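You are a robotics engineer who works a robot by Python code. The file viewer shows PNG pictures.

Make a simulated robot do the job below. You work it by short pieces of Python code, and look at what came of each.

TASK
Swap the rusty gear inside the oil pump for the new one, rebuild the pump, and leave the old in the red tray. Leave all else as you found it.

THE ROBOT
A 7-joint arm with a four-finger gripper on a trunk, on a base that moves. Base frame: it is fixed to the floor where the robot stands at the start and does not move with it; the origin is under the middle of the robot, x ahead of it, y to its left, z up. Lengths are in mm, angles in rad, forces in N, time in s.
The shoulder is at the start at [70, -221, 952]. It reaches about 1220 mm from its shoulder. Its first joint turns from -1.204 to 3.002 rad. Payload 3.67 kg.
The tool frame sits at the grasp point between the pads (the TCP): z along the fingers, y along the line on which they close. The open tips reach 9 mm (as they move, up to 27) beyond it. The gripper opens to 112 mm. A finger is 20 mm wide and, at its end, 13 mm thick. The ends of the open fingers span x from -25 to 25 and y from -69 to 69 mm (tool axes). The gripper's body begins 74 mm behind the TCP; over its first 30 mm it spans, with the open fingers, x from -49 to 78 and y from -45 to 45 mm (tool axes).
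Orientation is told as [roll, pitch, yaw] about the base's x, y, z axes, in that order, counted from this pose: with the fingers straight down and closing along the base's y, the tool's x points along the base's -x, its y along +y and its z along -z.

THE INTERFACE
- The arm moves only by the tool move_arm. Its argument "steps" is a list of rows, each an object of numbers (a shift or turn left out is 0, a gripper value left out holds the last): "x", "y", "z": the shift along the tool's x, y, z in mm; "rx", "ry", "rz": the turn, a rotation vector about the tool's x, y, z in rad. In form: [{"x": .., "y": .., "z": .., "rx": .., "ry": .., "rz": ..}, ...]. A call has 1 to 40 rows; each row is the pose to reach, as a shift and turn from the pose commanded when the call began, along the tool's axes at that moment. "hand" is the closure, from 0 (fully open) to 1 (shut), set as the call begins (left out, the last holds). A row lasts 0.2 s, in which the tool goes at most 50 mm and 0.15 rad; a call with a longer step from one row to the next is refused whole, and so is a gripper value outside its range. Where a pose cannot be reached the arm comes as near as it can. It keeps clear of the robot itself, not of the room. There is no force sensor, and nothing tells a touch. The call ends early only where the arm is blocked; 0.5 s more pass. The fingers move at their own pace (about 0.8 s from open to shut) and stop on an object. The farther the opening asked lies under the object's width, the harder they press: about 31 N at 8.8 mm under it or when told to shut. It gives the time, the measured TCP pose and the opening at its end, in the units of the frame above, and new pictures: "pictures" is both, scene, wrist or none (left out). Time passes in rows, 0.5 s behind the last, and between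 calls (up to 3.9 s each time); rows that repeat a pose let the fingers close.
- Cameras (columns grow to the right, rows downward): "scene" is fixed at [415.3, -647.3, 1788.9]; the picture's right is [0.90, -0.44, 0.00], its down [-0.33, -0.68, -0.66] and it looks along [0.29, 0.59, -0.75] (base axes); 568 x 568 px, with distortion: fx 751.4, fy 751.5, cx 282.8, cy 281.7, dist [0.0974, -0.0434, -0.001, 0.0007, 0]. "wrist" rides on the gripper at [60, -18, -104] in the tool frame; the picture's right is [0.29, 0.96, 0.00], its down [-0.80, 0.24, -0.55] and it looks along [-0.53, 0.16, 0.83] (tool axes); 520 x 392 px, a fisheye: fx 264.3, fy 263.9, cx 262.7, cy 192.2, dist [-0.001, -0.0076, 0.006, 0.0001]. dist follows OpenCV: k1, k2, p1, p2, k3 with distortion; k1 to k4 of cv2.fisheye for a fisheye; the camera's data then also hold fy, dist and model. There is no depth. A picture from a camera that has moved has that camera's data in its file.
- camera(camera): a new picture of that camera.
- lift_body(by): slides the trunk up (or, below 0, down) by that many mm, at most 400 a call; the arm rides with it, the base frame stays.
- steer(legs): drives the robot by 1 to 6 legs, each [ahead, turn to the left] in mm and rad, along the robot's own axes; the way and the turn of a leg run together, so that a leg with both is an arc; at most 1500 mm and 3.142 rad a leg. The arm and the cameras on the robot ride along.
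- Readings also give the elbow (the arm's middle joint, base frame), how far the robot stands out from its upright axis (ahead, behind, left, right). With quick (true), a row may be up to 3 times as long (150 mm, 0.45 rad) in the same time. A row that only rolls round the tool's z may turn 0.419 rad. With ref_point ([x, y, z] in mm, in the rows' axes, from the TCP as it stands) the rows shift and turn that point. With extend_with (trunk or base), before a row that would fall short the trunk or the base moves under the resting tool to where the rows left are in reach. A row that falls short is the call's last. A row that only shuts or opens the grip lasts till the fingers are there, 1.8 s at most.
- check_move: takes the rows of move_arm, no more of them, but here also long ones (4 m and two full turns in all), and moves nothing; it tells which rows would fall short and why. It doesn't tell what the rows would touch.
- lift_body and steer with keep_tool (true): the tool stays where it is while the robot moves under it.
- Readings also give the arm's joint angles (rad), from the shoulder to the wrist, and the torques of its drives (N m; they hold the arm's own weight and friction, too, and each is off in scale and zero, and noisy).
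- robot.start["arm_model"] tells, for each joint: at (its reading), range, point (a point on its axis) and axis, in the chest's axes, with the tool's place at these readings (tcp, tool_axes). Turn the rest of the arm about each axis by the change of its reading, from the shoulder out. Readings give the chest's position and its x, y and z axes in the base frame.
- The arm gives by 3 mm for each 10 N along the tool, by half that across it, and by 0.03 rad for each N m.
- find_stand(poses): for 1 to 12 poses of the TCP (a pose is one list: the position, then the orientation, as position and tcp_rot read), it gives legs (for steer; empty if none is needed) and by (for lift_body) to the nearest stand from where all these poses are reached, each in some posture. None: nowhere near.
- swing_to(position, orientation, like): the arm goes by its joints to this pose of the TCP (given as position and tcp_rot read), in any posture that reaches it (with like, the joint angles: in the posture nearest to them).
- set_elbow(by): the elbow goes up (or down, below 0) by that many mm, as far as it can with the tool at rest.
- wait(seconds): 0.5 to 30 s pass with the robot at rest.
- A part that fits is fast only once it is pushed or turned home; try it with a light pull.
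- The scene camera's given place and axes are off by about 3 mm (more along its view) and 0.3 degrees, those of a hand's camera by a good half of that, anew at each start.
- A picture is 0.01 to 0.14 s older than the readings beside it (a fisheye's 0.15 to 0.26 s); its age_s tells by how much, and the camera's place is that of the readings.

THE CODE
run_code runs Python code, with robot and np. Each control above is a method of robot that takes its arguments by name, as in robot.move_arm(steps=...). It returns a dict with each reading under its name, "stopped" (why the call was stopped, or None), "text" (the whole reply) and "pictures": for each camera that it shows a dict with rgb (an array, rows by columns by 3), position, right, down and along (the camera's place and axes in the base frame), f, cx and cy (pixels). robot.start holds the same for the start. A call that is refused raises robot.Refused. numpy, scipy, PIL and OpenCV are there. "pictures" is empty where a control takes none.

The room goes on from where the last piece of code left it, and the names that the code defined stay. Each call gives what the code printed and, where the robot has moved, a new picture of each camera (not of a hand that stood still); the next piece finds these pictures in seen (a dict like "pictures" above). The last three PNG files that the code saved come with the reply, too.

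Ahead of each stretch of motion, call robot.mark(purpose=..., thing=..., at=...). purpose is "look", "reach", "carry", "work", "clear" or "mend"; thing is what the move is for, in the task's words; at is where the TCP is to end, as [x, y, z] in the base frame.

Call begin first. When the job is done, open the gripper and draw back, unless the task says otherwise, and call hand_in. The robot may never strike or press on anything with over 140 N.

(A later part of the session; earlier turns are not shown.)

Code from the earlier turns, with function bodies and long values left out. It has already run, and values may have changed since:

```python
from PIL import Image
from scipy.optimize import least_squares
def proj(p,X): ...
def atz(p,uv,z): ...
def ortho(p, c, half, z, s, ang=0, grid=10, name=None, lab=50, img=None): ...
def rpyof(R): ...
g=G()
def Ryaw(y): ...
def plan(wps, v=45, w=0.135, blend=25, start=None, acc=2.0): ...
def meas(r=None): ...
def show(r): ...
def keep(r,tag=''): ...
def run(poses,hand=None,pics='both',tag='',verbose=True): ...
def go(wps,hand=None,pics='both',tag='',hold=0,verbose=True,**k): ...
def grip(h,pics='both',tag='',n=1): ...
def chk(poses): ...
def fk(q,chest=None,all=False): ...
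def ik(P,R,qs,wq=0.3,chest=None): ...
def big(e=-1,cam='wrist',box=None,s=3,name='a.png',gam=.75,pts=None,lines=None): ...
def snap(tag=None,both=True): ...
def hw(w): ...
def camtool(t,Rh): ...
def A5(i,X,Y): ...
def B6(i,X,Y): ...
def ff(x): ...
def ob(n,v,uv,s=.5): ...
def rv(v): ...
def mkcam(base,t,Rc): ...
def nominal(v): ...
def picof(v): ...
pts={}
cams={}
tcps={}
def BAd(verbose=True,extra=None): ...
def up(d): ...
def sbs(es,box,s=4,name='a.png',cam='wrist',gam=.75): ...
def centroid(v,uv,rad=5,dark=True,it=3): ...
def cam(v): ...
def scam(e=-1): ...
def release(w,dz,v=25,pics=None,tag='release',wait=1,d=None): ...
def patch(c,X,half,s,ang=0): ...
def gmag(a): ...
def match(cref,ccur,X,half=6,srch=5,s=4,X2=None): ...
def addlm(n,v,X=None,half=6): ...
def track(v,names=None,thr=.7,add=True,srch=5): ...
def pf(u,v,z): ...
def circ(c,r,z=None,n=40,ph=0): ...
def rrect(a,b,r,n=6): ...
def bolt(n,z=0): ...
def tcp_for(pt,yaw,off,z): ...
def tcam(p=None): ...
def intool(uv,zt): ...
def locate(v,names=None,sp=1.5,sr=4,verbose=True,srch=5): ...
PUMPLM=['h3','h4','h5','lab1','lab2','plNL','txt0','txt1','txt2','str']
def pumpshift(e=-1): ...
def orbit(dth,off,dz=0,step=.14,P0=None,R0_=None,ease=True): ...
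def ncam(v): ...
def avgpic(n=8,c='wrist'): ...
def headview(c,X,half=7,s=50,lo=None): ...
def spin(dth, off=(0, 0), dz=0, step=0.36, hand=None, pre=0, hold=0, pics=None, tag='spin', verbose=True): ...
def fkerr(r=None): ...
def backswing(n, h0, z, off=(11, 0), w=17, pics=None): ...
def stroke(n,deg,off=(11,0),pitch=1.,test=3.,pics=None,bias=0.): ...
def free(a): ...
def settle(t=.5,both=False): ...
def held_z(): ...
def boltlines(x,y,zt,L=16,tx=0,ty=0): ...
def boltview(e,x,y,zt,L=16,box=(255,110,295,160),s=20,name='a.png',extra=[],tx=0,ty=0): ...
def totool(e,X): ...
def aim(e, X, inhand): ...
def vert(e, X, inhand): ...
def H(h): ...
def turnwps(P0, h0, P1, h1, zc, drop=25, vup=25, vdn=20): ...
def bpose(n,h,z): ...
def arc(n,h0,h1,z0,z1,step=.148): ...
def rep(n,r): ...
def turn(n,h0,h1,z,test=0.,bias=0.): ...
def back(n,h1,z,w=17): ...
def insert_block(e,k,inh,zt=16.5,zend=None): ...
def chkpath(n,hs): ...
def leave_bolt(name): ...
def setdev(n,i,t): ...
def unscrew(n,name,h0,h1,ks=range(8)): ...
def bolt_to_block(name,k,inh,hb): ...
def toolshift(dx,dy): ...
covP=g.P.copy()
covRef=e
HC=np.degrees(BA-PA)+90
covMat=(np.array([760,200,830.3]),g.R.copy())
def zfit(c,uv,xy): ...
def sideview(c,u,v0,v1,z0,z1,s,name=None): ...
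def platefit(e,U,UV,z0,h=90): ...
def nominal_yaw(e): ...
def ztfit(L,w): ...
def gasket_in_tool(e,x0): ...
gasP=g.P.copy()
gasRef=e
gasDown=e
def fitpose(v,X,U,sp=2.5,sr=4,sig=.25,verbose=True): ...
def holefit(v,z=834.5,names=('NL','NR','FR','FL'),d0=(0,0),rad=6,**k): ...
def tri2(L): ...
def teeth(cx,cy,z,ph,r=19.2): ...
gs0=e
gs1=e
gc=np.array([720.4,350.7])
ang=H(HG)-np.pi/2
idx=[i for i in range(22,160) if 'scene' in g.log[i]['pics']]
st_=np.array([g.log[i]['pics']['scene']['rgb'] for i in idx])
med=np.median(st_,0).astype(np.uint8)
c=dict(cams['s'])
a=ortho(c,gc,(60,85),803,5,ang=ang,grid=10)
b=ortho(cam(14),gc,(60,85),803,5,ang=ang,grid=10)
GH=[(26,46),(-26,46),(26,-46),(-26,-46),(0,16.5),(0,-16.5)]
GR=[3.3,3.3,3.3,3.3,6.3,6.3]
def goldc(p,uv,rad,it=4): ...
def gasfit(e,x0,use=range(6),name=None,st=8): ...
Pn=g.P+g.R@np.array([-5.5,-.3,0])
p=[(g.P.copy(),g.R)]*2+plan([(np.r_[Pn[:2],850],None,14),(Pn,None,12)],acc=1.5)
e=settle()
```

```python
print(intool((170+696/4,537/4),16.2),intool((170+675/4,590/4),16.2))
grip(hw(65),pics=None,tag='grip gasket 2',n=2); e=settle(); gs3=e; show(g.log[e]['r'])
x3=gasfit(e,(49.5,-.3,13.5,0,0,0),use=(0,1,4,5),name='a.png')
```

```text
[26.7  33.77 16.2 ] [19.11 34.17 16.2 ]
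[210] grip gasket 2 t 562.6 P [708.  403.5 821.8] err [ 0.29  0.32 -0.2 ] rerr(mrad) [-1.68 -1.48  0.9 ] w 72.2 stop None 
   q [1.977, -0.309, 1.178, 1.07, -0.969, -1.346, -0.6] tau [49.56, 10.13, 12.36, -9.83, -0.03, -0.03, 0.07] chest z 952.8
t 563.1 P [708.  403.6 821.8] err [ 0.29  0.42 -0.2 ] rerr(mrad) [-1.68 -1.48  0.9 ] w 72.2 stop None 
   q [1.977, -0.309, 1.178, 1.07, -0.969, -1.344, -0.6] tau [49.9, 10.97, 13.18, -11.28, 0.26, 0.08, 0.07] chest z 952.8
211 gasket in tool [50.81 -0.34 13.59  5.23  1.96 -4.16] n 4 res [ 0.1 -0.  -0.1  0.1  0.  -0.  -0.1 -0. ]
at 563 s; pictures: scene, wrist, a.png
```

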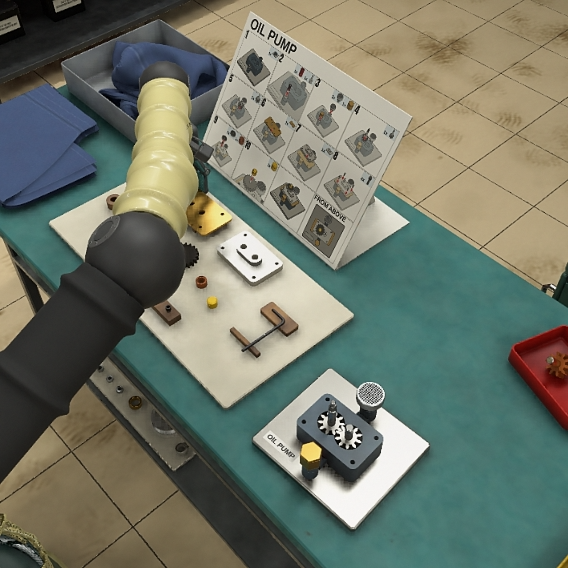

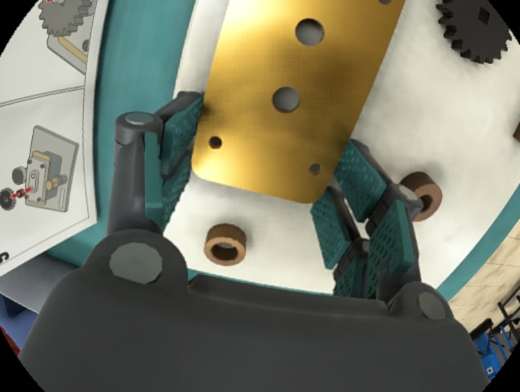

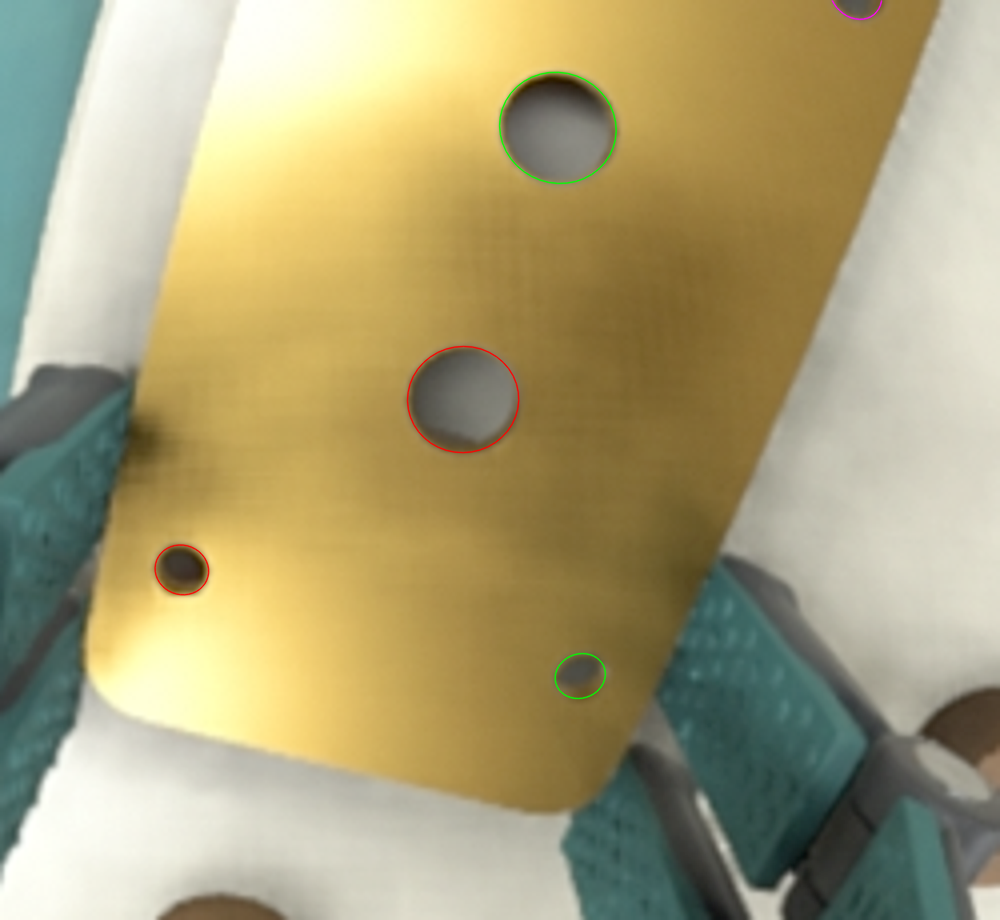

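```python
robot.mark(purpose='carry',thing='gasket',at=gasP.tolist())
run([(g.P.copy(),g.R)]+plan([(g.P+[0,0,14],None,6)],acc=1.5),hw(61),None,'gasket up 2'); e=settle(); gs4=e; show(g.log[e]['r'])
x4=gasfit(e,x3,use=(0,1,4,5),name='a.png',st=20)
```

```text
[212] gasket up 2 t 564.6 P [708.5 402.8 836.2] err [ 0.79 -0.38  0.2 ] rerr(mrad) [ 4.83  1.27 -1.11] w 72.2 stop None 
   q [1.993, -0.305, 1.187, 1.066, -0.955, -1.354, -0.606] tau [51.79, 11.73, 13.57, -11.49, 0.06, -0.1, 0.07] chest z 952.8
t 565.1 P [708.2 402.3 835.8] err [ 0.49 -0.88 -0.2 ] rerr(mrad) [-2.9  -0.76 -2.11] w 72.2 stop None 
   q [1.995, -0.307, 1.183, 1.066, -0.955, -1.36, -0.604] tau [53.65, 11.8, 11.77, -12.6, -0.17, 0.04, 0.21] chest z 952.8
213 gasket in tool [50.83 -0.35 13.7  18.85 -1.48 -4.26] n 4 res [ 0.1 -0.  -0.1  0.1  0.1  0.1 -0.1 -0.1]
at 565 s; pictures: scene, wrist, a.png
```

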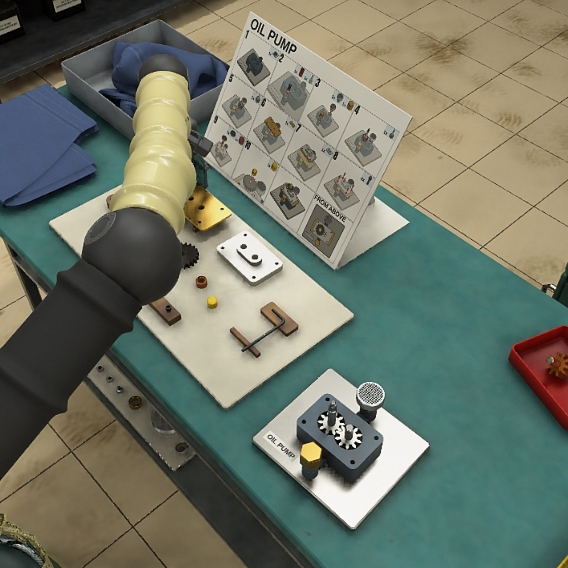

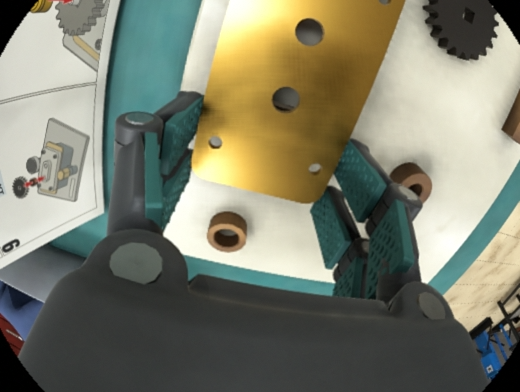

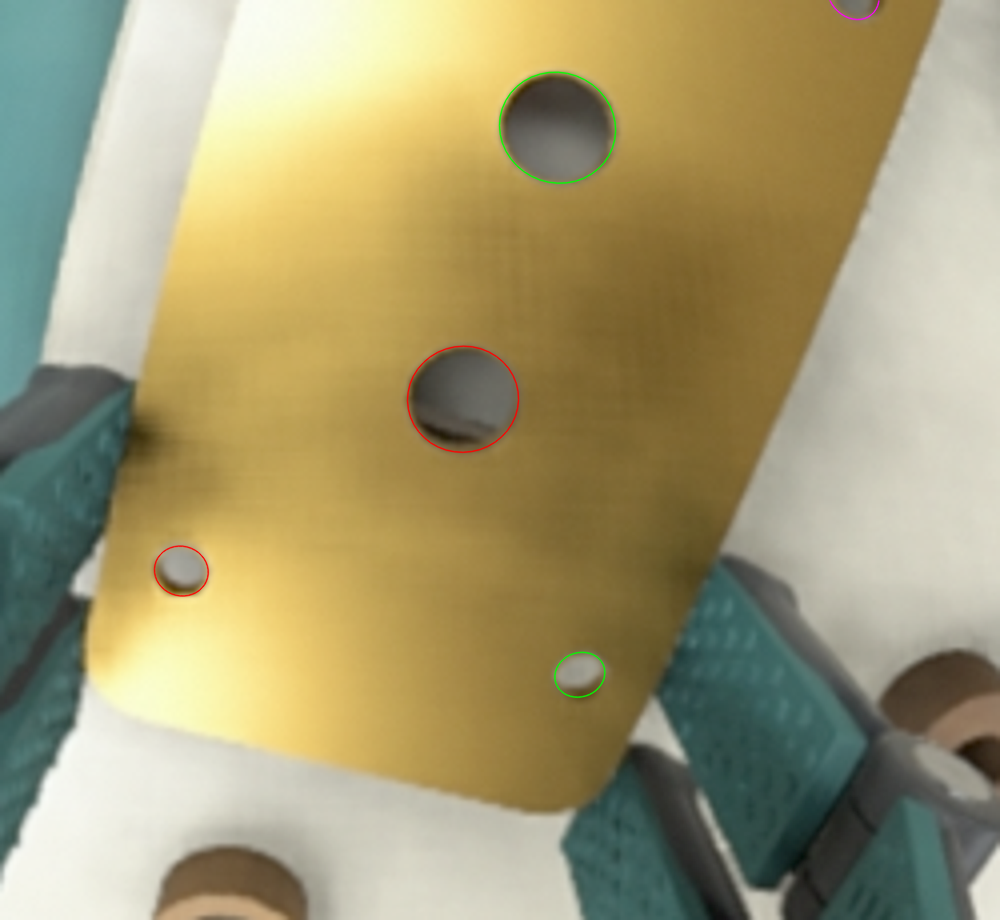

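```python
R90=Ryaw(H(90)); gcen=(gasP+R90@np.array([48.8,-.2,0]))[:2]
Pg,Rg=tcp_for(gcen,H(90-.2),(50.83,-.35),913)
wp=[(g.P+[0,-10,55],None,25),(np.r_[Pg[:2]+[0,90],928],Rg,42),(np.r_[Pg[:2],926],Rg,35),(Pg,Rg,12)]
go(wp,pics=None,tag='gasket over',acc=2.5); g.head=89.8; e=settle(both=True); gs5=e
print(gcen,Pg); print(PUMPLM)
sbs([gasRef,e],(100,0,470,260),1.7,'a.png'); x5=gasfit(e,x4,use=(0,1,4,5),st=20)
```

```text
[214] gasket over t 570.0 P [ 708.7 -147.5  912.2] err [ 1.22 -0.5  -0.8 ] rerr(mrad) [-1.97  2.48 -3.48] w 72.2 stop None 
   q [2.22, 0.684, 1.08, 1.829, -1.105, -1.415, -0.934] tau [47.06, -11.0, 18.1, -8.82, 0.18, -0.01, 0.13] chest z 951.1
[ 725.32 -194.6 ] [ 707.48 -147.    913.  ]
['h3', 'h4', 'h5', 'lab1', 'lab2', 'plNL', 'txt0', 'txt1', 'txt2', 'str']
215 gasket in tool [50.78 -0.4  13.09  3.7  17.76 -4.36] n 4 res [ 0.2  0.1 -0.3  0.1  0.1 -0.1 -0.  -0.1]
at 570 s; pictures: scene, wrist, a.png
```

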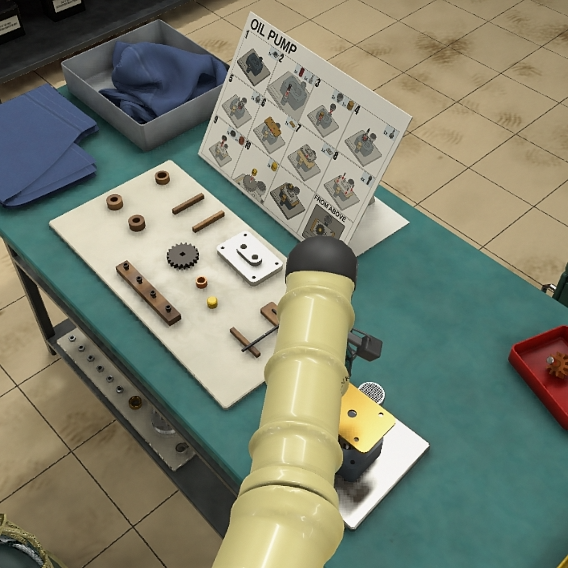

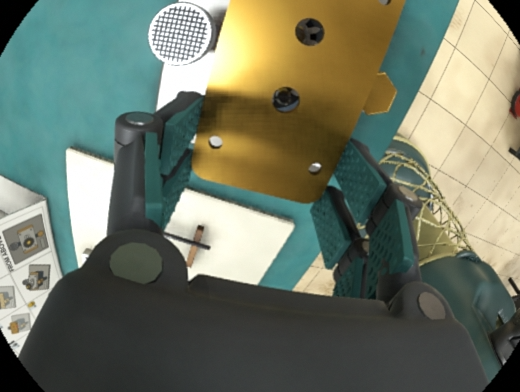

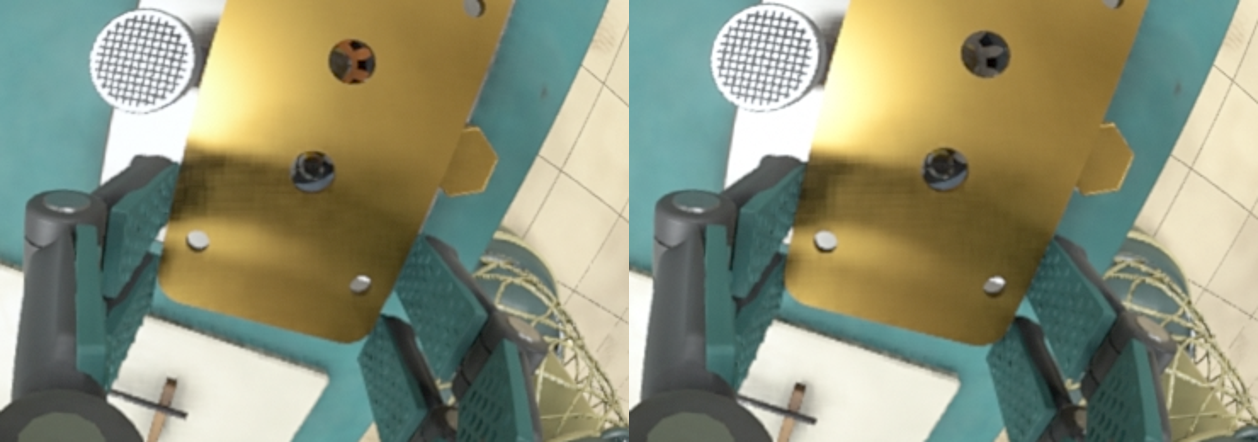

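```python
def relpose(ref,e,L,sr=3,srch=5,**k):
    cr=ncam(ref); ce=ncam(e); X=[];U=[]
    for uv,z,half in L:
        x=atz(cr,uv,z); u,s_=match(cr,ce,x,half,srch,4)
        if u is not None and s_>.8: X.append(x);U.append(u)
        print(np.round(x,1),None if u is None else np.round(u-proj(ce,x),2),round(s_,3))
    sv=(cams.get(e),tcps.get(e)); d=fitpose(e,X,U,sr=sr,**k); return tcps[e]
LG=[((184,35),851,18),((385,92),852,7),((293,220),792,14),((200,237),802,14),((72,153),792,14)]
Pe,Re=relpose(gasRef,gs5,LG)
Pr,Rr=nominal(gasRef); Rr=g.dR@Rr
def ghole(P,R,x): return P+(x[:3]+np.array([[-16.5,0,0],[16.5,0,0]])@rv([0,0,x[5]]).T)@R.T
xg=np.array([50.82,-.36,13.6,0,0,-4.2]); xr_=np.array([48.87,-.19,18.2,0,0,-.2])
print(ghole(Pe,Re,xg)-ghole(Pr,Rr,xr_))
sbs([gasRef,gs5],(260,10,340,120),7,'a.png')
```

```text
[ 787.3 -171.4  851. ] [-2.24  0.73] 0.62
[ 660.3 -224.   852. ] [ 0.13 -0.08] 0.974
[602.8 -67.3 792. ] [-0.    1.24] 0.938
[677.2  11.4 802. ] [-0.13  1.79] 0.916
[859.2  12.  792. ] [-1.07  1.78] 0.964
fit 215 d [-0.46 -0.26 -1.83 -2.55 -0.44 -4.38] res px [ 0.02  0.07  0.09 -0.01 -0.16 -0.13  0.02  0.02]
[[-0.6  -0.25 -1.64]
 [-0.72 -0.3  -1.55]]
at 570 s; pictures: a.png
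```

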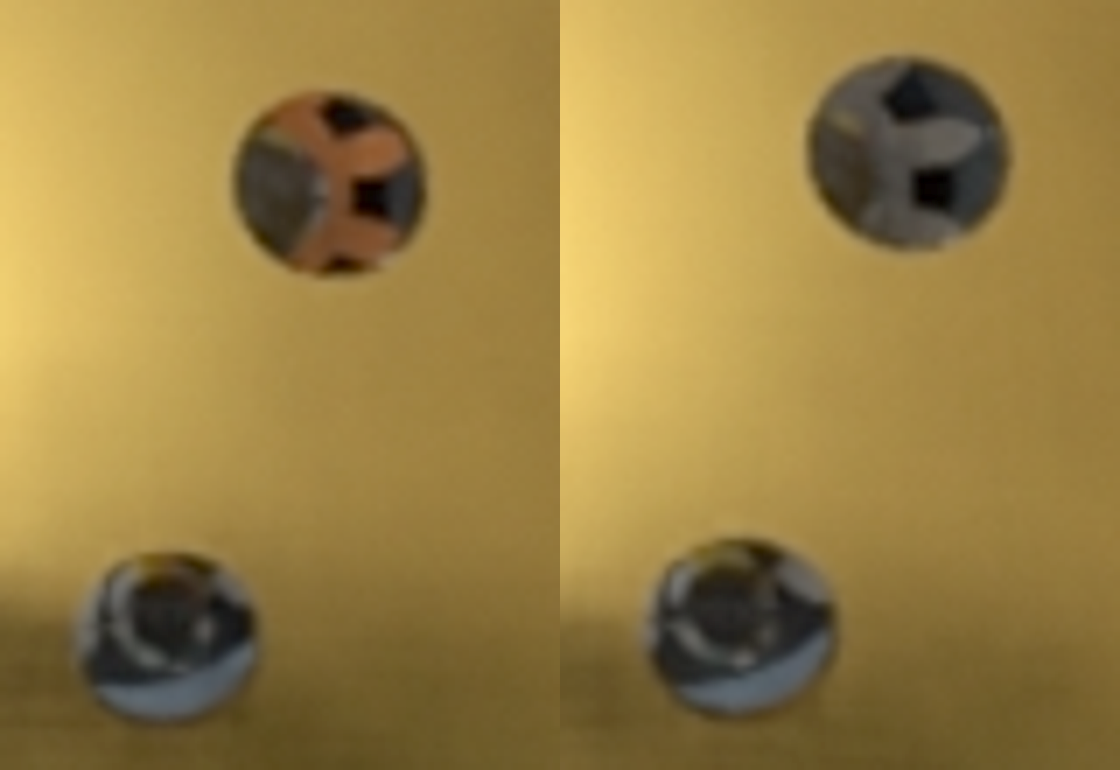

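```python
print(intool((282.6,96.9),21.5), intool((260+163/7-.5,10+617/7-.5),26.5))
Pn=g.P+[.6,.3,0]; Pn[2]=902
go([(Pn,None,5)],pics=None,tag='gasket on stub',acc=1.5); e=settle(); gs6=e
pa=avgpic(4); g.log[e]['pics']['wrist']=pa
zt=g.P[2]-891
big(tcam(pa),None,(262,75,312,125),18,'a.png',lines=[circ((34.3,-.3,13.6),6.3),circ((34.3,-.3,zt),3.5)]);
```

```text
[33.58 -0.73 21.5 ] [32.27  0.18 26.5 ]
[216] gasket on stub t 571.5 P [ 710.4 -145.5  902.9] err [2.32 1.2  0.9 ] rerr(mrad) [-0.09  3.16 -3.48] w 72.2 stop None 
   q [2.213, 0.682, 1.072, 1.834, -1.112, -1.4, -0.932] tau [47.56, -8.76, 17.62, -8.74, -0.16, -0.01, 0.15] chest z 951.1
frame diffs [4.4, 8.6, 2.5, 10.7]
at 572 s; pictures: scene, wrist, a.png
```

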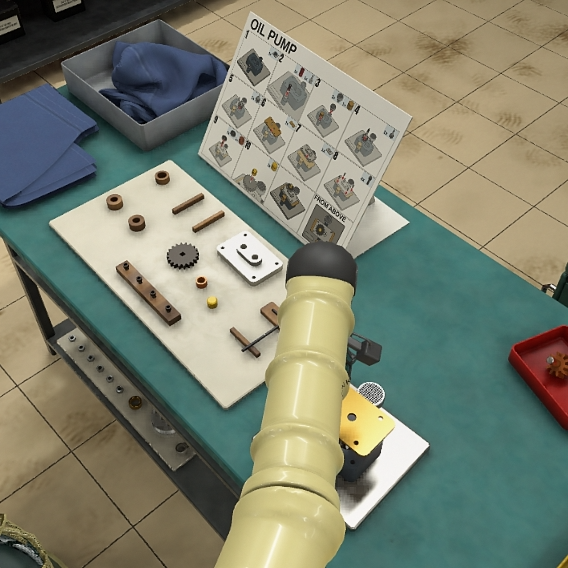

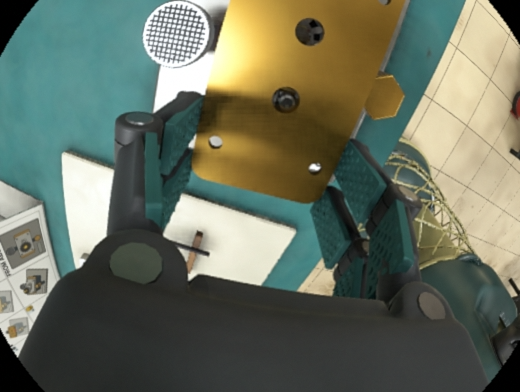

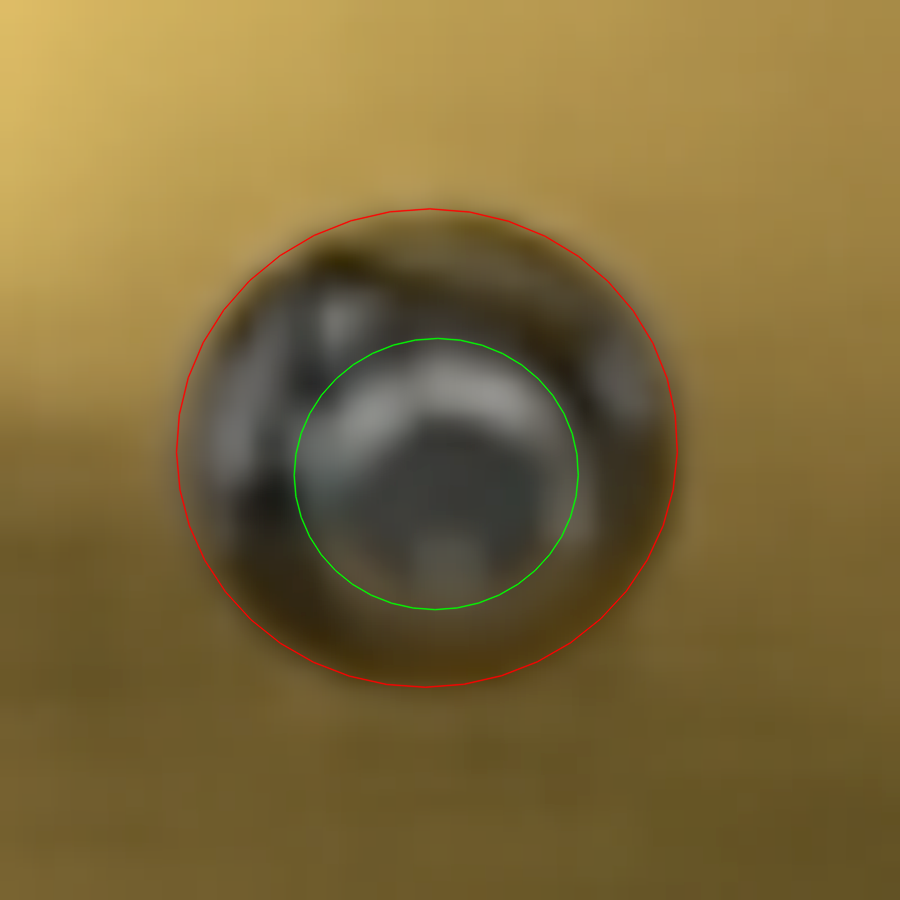

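```python
Pe,Re=relpose(gasRef,gs6,LG[1:]); dd=(ghole(Pe,Re,xg)-ghole(Pr,Rr,xr_)); print(dd)
print(intool((262+450/18-.5,75+500/18-.5),11.5))
robot.mark(purpose='work',thing='gasket',at=[float(g.P[0]),float(g.P[1]),853.])
Pn=g.P+g.R@np.array([-.4,.2,0]); Pn[2]=884
go([(Pn,None,4)],pics=None,tag='gasket on shaft',acc=1.5); e=settle(); gs7=e; show(g.log[e]['r'])
x7=gasfit(e,x4,use=(0,1,5),st=20)
big(tcam(picof(e)),None,(250,10,340,125),8,'a.png',lines=[circ((34.3,-.3,13.6),6.3),circ((67.3,-.4,g.P[2]-860.6),6)]);
```

```text
[ 660.3 -224.   852. ] [-0.58 -0.53] 0.959
[602.8 -67.3 792. ] [-0.1   0.43] 0.95
[677.2  11.4 802. ] [-0.1   1.09] 0.913
[859.2  12.  792. ] [-0.38  1.42] 0.98
fit 217 d [-0.51 -0.34 -0.69 -1.83 -0.3  -4.8 ] res px [-0.03  0.06  0.09  0.08  0.01 -0.17 -0.09 -0.04]
[[ -0.07  -0.03 -11.53]
 [ -0.2   -0.08 -11.47]]
[33.68  0.3  11.5 ]
[218] gasket on shaft t 573.7 P [ 708.4 -147.1  885. ] err [ 0.64 -0.71  1.  ] rerr(mrad) [-1.97  2.48 -3.48] w 72.2 stop None 
   q [2.201, 0.682, 1.054, 1.85, -1.129, -1.372, -0.923] tau [47.33, -8.61, 16.98, -8.76, -0.04, -0.04, 0.22] chest z 951.1
t 574.2 P [ 708.4 -147.   885.1] err [ 0.64 -0.61  1.1 ] rerr(mrad) [-1.97  2.48 -3.48] w 72.2 stop None 
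   q [2.201, 0.682, 1.054, 1.85, -1.127, -1.374, -0.923] tau [47.86, -10.6, 17.3, -8.44, -0.06, -0.11, 0.13] chest z 951.1
219 gasket in tool [50.85 -0.29 13.71  9.45 -0.25 -3.21] n 3 res [ 0.2  0.  -0.2  0.1 -0.  -0.1]
at 574 s; pictures: scene, wrist, a.png
```

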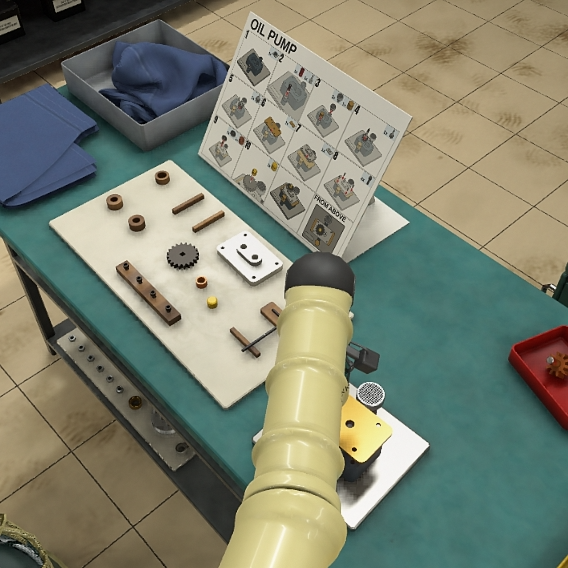

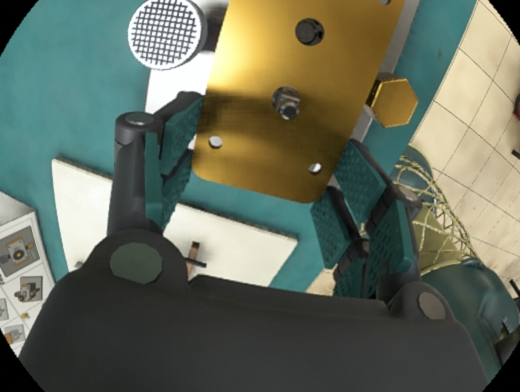

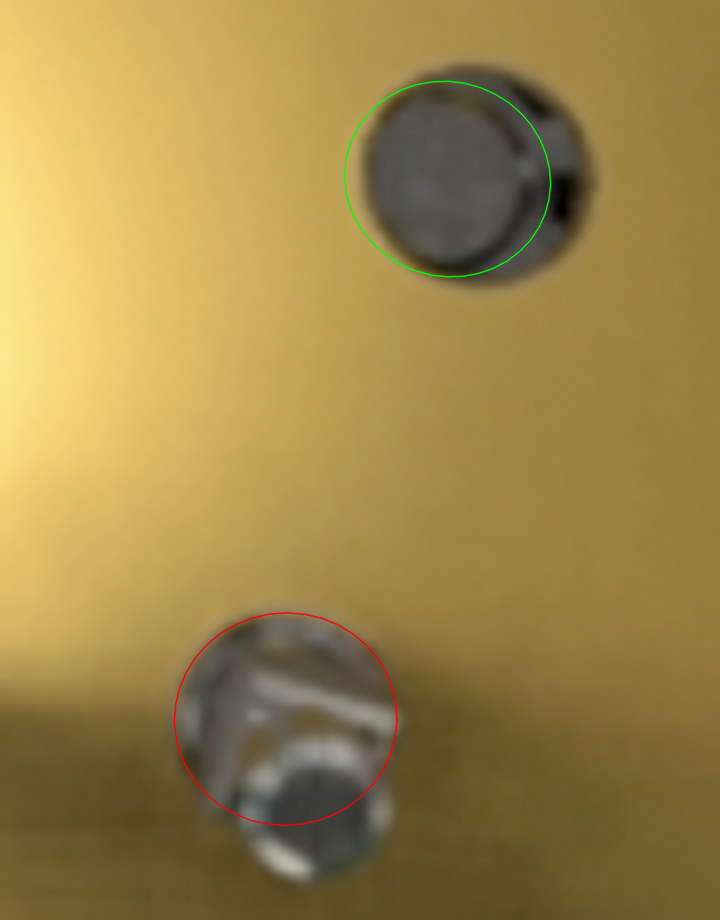

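```python
go([(np.r_[g.P[:2],872],None,4),(np.r_[g.P[:2],856.5],None,6)],pics=None,tag='gasket low',acc=1.5); e=settle(both=True); gs8=e; show(g.log[e]['r'])
x8=gasfit(e,x4,use=(0,1),st=5)
big(e,'wrist',(120,0,460,240),3,'a.png'); big(e,'scene',(290,370,420,500),7,'b.png');
```

```text
[220] gasket low t 576.0 P [ 708.9 -146.5  857.1] err [ 1.14 -0.11  0.6 ] rerr(mrad) [-1.97  2.48 -3.48] w 72.2 stop None 
   q [2.168, 0.688, 1.047, 1.864, -1.162, -1.344, -0.909] tau [47.21, -10.35, 17.1, -7.88, -0.15, 0.0, 0.19] chest z 951.4
t 576.5 P [ 708.8 -146.5  857.1] err [ 1.04 -0.11  0.6 ] rerr(mrad) [-0.09  3.16 -3.48] w 72.2 stop None 
   q [2.168, 0.688, 1.047, 1.864, -1.162, -1.344, -0.909] tau [46.47, -9.06, 18.04, -8.42, 0.01, -0.04, 0.25] chest z 951.4
221 gasket in tool [ 50.91  -0.96  13.38   0.01  -0.   -12.06] n 2 res [ 0. -0. -0.  0.]
at 577 s; pictures: scene, wrist, a.png, b.png
```

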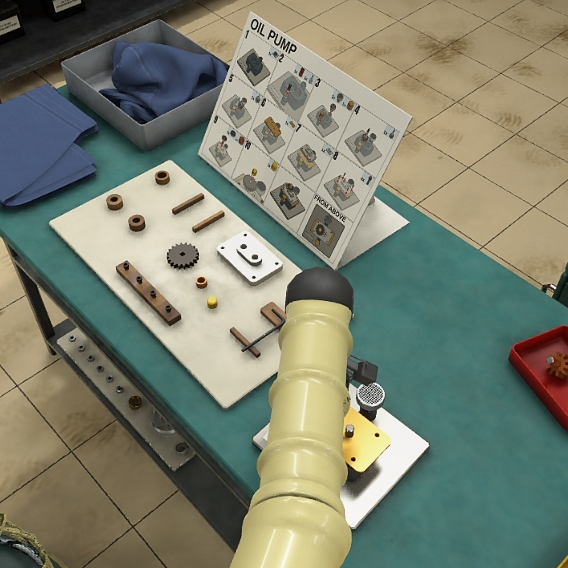

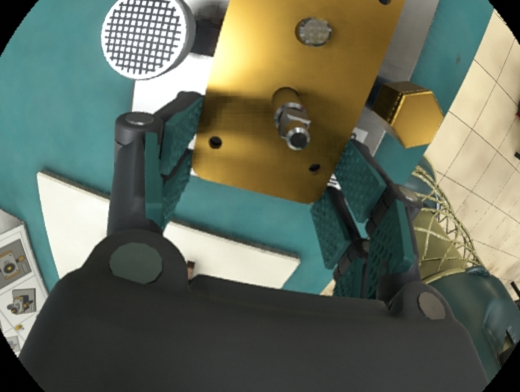

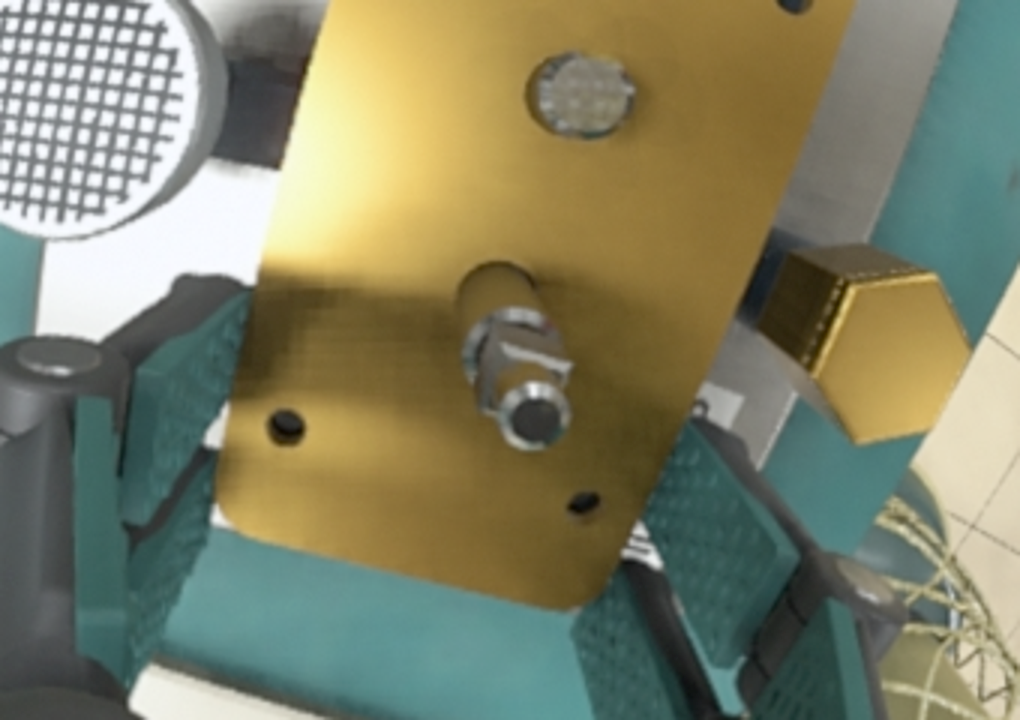

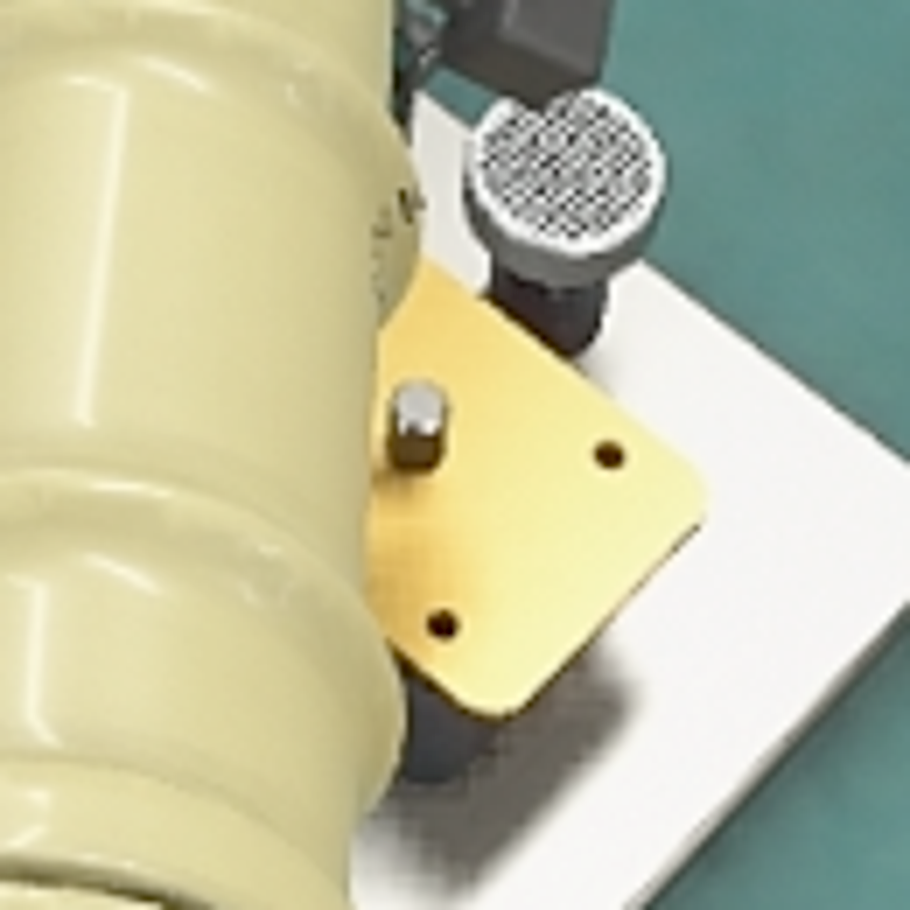

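```python
go([(np.r_[g.P[:2],850.5],None,2.5)],pics=None,tag='gasket down',acc=1.); e=settle(); gs9=e; show(g.log[e]['r'])
sbs([157,gs9],(150,0,450,230),2.2,'a.png')
```

```text
[222] gasket down t 577.5 P [ 707.6 -146.1  853.2] err [-0.16  0.29  2.7 ] rerr(mrad) [-3.93 -6.75 -4.47] w 72.2 stop None 
   q [2.168, 0.688, 1.042, 1.871, -1.173, -1.333, -0.902] tau [43.81, -10.35, 15.22, -5.85, 0.72, -0.48, 0.15] chest z 951.5
t 578.0 P [ 707.6 -146.   853.2] err [-0.16  0.39  2.7 ] rerr(mrad) [-1.37 -7.95 -5.47] w 72.2 stop None 
   q [2.168, 0.688, 1.042, 1.871, -1.173, -1.333, -0.902] tau [43.4, -9.8, 14.46, -5.44, 0.77, -0.18, 0.14] chest z 951.5
at 578 s; pictures: scene, wrist, a.png
```

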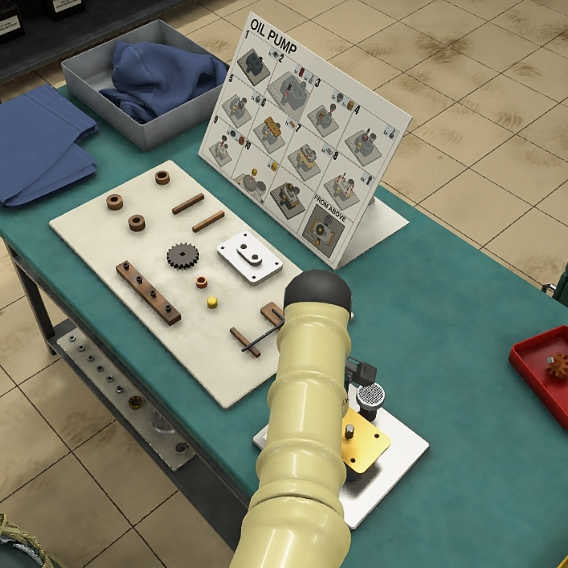

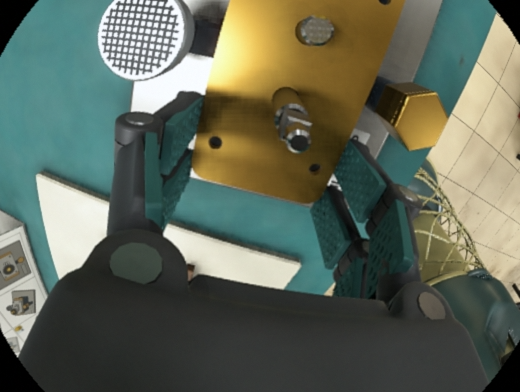

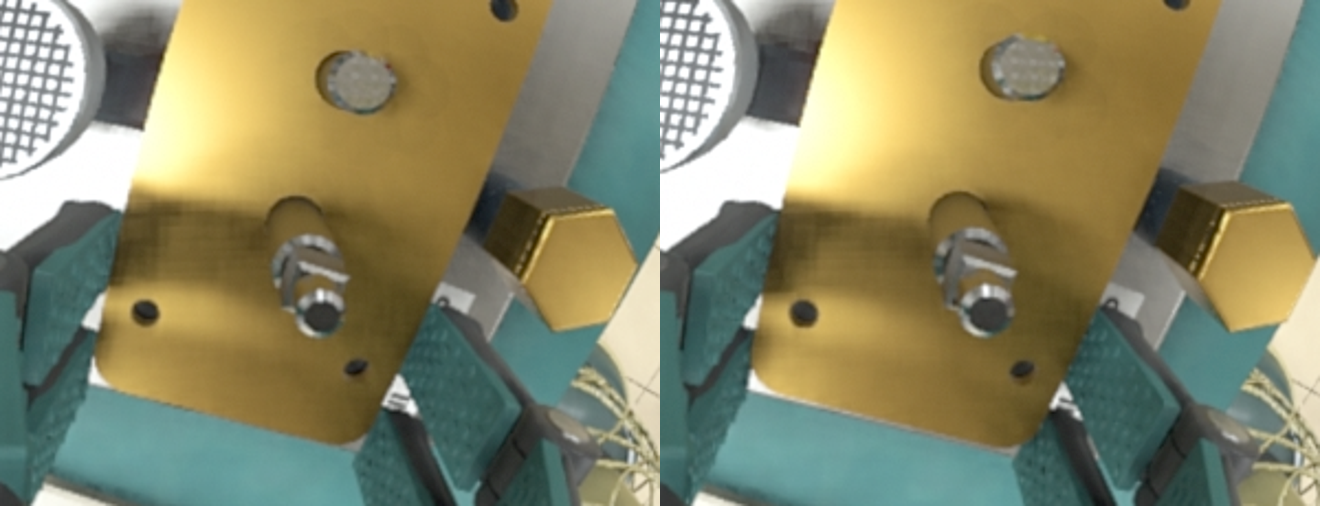

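```python
robot.mark(purpose='clear',thing='gasket',at=[float(g.P[0]),float(g.P[1]),917.])
P0=np.r_[g.P[:2],852.6]
run([(P0,g.R)]*3+plan([(np.r_[g.P[:2],917],None,22)],start=(P0,g.R),acc=1.5),hw(82),None,'gasket left'); e=settle(both=True); gs10=e
x10=gasfit(e,(50.8,-.3,80),use=(0,1,2,3),name='a.png')
print(g.P[2]-x10[2], [ (i,g.log[i]['tag']) for i in range(138,162)])
big(e,'scene',(290,370,420,500),7,'b.png');
```

```text
[224] gasket left t 580.1 P [ 708.4 -146.4  918.4] err [ 0.64 -0.01  1.4 ] rerr(mrad) [3.16 0.1  3.52] w 81.5 stop None 
   q [2.222, 0.686, 1.087, 1.829, -1.101, -1.419, -0.941] tau [44.42, -9.51, 16.89, -8.49, 0.37, 0.16, 0.27] chest z 952.8
225 gasket in tool [51.23 -0.46 80.06  2.86  3.08  3.41] n 3 res [ 0.  -0.2  0.1  0.2 -0.1 -0. ]
836.9429679086429 [(138, 'over cover'), (139, 'settle'), (140, 'at cover'), (141, 'settle'), (142, 'cover gripped'), (143, 'cover pull'), (144, 'settle'), (145, 'cover up'), (146, 'settle'), (147, 'cover down'), (148, 'settle'), (149, 'cover left'), (150, 'over gasket'), (151, 'settle'), (152, 'at gasket'), (153, 'settle'), (154, 'gasket gripped'), (155, 'settle'), (156, 'gasket pull'), (157, 'settle'), (158, 'gasket mid'), (159, 'settle'), (160, 'gasket up'), (161, 'settle')]
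at 581 s; pictures: scene, wrist, a.png, b.png
```

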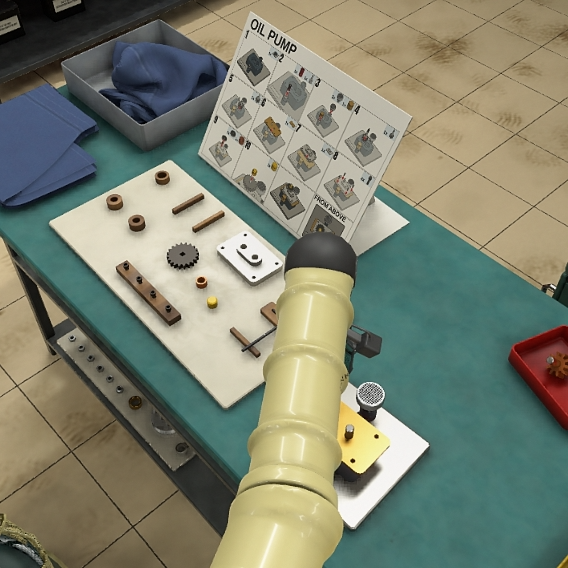

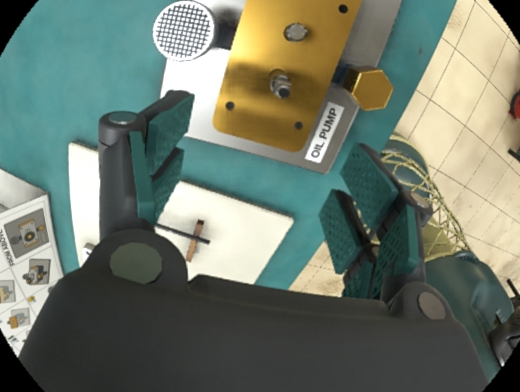

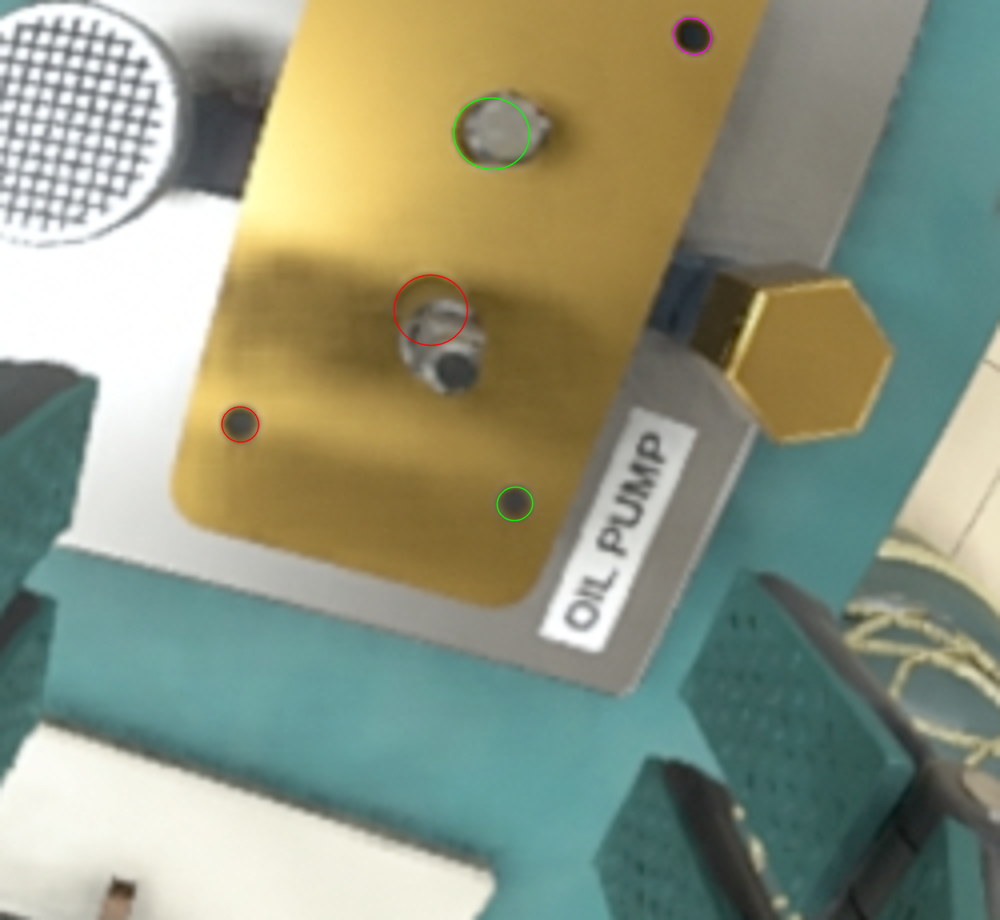

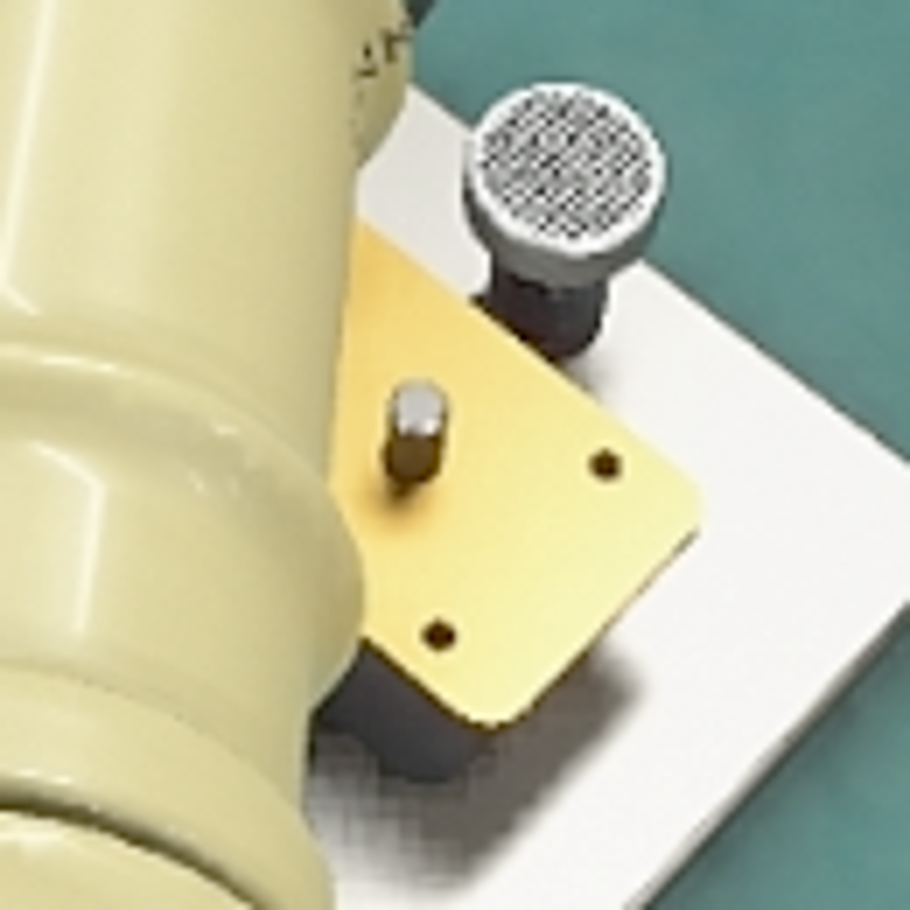

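```python
print(nominal(151)[0])
c151=ncam(151)
LP=[(proj(c151,x+[0,-2.8,0]),x[2],h) for x,h in ((pf(-62,0,852),17),(pts['txt0'],9),(pts['txt2'],9),(pts['plNL'],10),(pts['matNR'],14),(pts['keyend'],14))]
Pe,Re=relpose(151,gs10,LP)
x151=gasfit(151,totool_(151) if False else ((np.r_[gcen,837.3]-nominal(151)[0])@nominal(151)[1]),use=(0,1,2,3))
def gcorners(P,R,x): V=np.array(GH[:4]); return P+(x[:3]+np.c_[-V[:,1],-V[:,0],np.zeros(4)]@rv(x[3:6]).T)@R.T
print(gcorners(Pe,Re,x10)-gcorners(nominal(151)[0],g.dR@nominal(151)[1],x151))
print(covP,covMat,HC,covRef,[nominal(i)[0] for i in (141,144,146,148)]); show(g.log[148]['r'])
sbs([144,146,148],(150,0,420,260),1.8,'a.png')
```

```text
[ 708.31 -148.43  885.  ]
[ 667.1 -216.1  852. ] [-0.12 -2.04] 0.906
[ 641.  -142.1  795.3] [-0.17 -1.68] 0.924
[ 654.7 -181.3  794.4] [-0.19 -1.97] 0.942
[ 614.  -132.4  794. ] [-0.3  -1.24] 0.357
[600.  -66.2 792.3] [-0.35 -1.08] 0.945
[663.1  12.9 805. ] [-0.93 -1.39] 0.837
fit 225 d [-1.37  1.02 -0.1   1.75  0.19  1.98] res px [ 0.05 -0.18 -0.11  0.07  0.01  0.22 -0.08 -0.14  0.16  0.08]
151 gasket in tool [47.54  0.33 48.4   3.38  2.51  4.32] n 3 res [ 0.  -0.1  0.   0.1 -0.  -0. ]
[[ 0.01 -0.11  0.21]
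 [ 0.   -0.08  0.22]
 [-0.04 -0.13  0.11]
 [-0.05 -0.1   0.11]]
[ 724.67 -192.69  876.5 ] (array([760. , 200. , 830.3]), array([[ 0.23, -0.97,  0.  ],
       [-0.97, -0.23, -0.  ],
       [ 0.  ,  0.  , -1.  ]])) 83.14999999999999 146 [array([ 724.67, -192.69,  876.5 ]), array([ 724.67, -192.69,  881.5 ]), array([ 724.67, -192.69,  936.5 ]), array([760., 200., 828.])]
t 480.3 P [761.6 200.9 831.1] err [ 53.84 347.29 -85.9 ] rerr(mrad) [   0.29   -0.96 -119.48] w 25.8 stop None 
   q [2.231, -0.093, 0.813, 1.386, -0.648, -1.091, -0.84] tau [45.57, 9.54, 6.94, -11.73, 0.0, 0.21, -0.03] chest z 953.1
at 581 s; pictures: a.png
```

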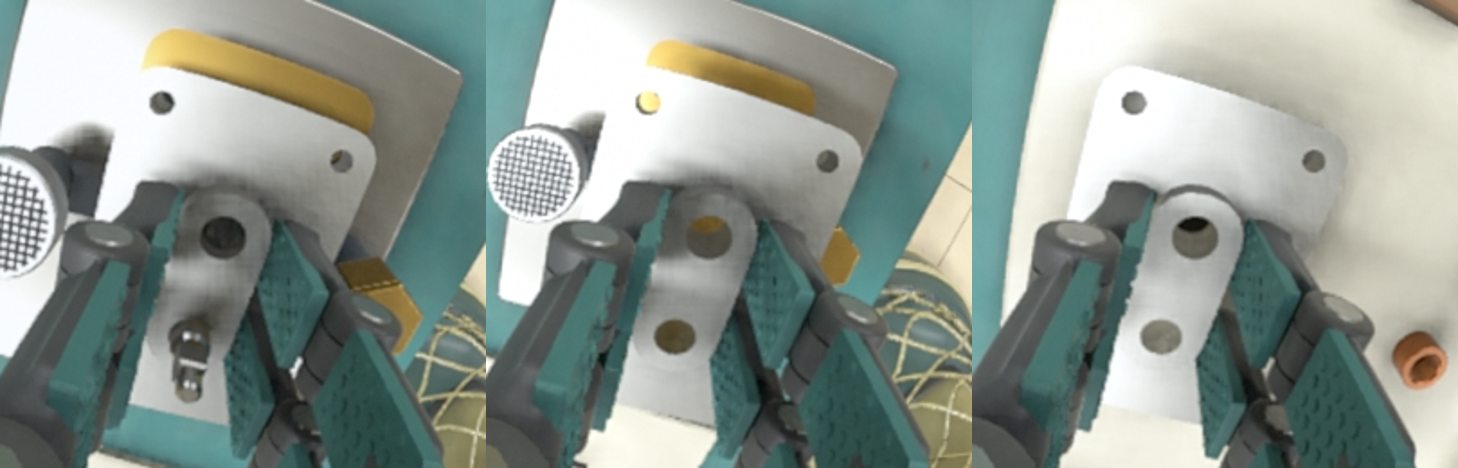

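```python
Pm,Rm=covMat
robot.mark(purpose='reach',thing='cover',at=Pm.tolist())
wp=[(g.P+[8,60,6],None),(np.r_[Pm[:2],885],Rm),(Pm,Rm,18)]
go(wp,hand=hw(44),pics=None,tag='round boss'); g.head=HC; e=settle(both=True); cv0=e
sbs([148,e],(150,0,420,260),2.6,'a.png')
```

```text
[226] round boss t 583.6 P [760.4 199.2 831.8] err [ 0.4 -0.8  1.5] rerr(mrad) [-2.64  2.45 -1.42] w 43.6 stop None 
   q [2.025, 0.051, 1.131, 1.389, -1.028, -1.293, -0.648] tau [53.85, 5.14, 14.4, -9.09, -0.03, 0.11, -0.02] chest z 953.7
at 584 s; pictures: scene, wrist, a.png
```

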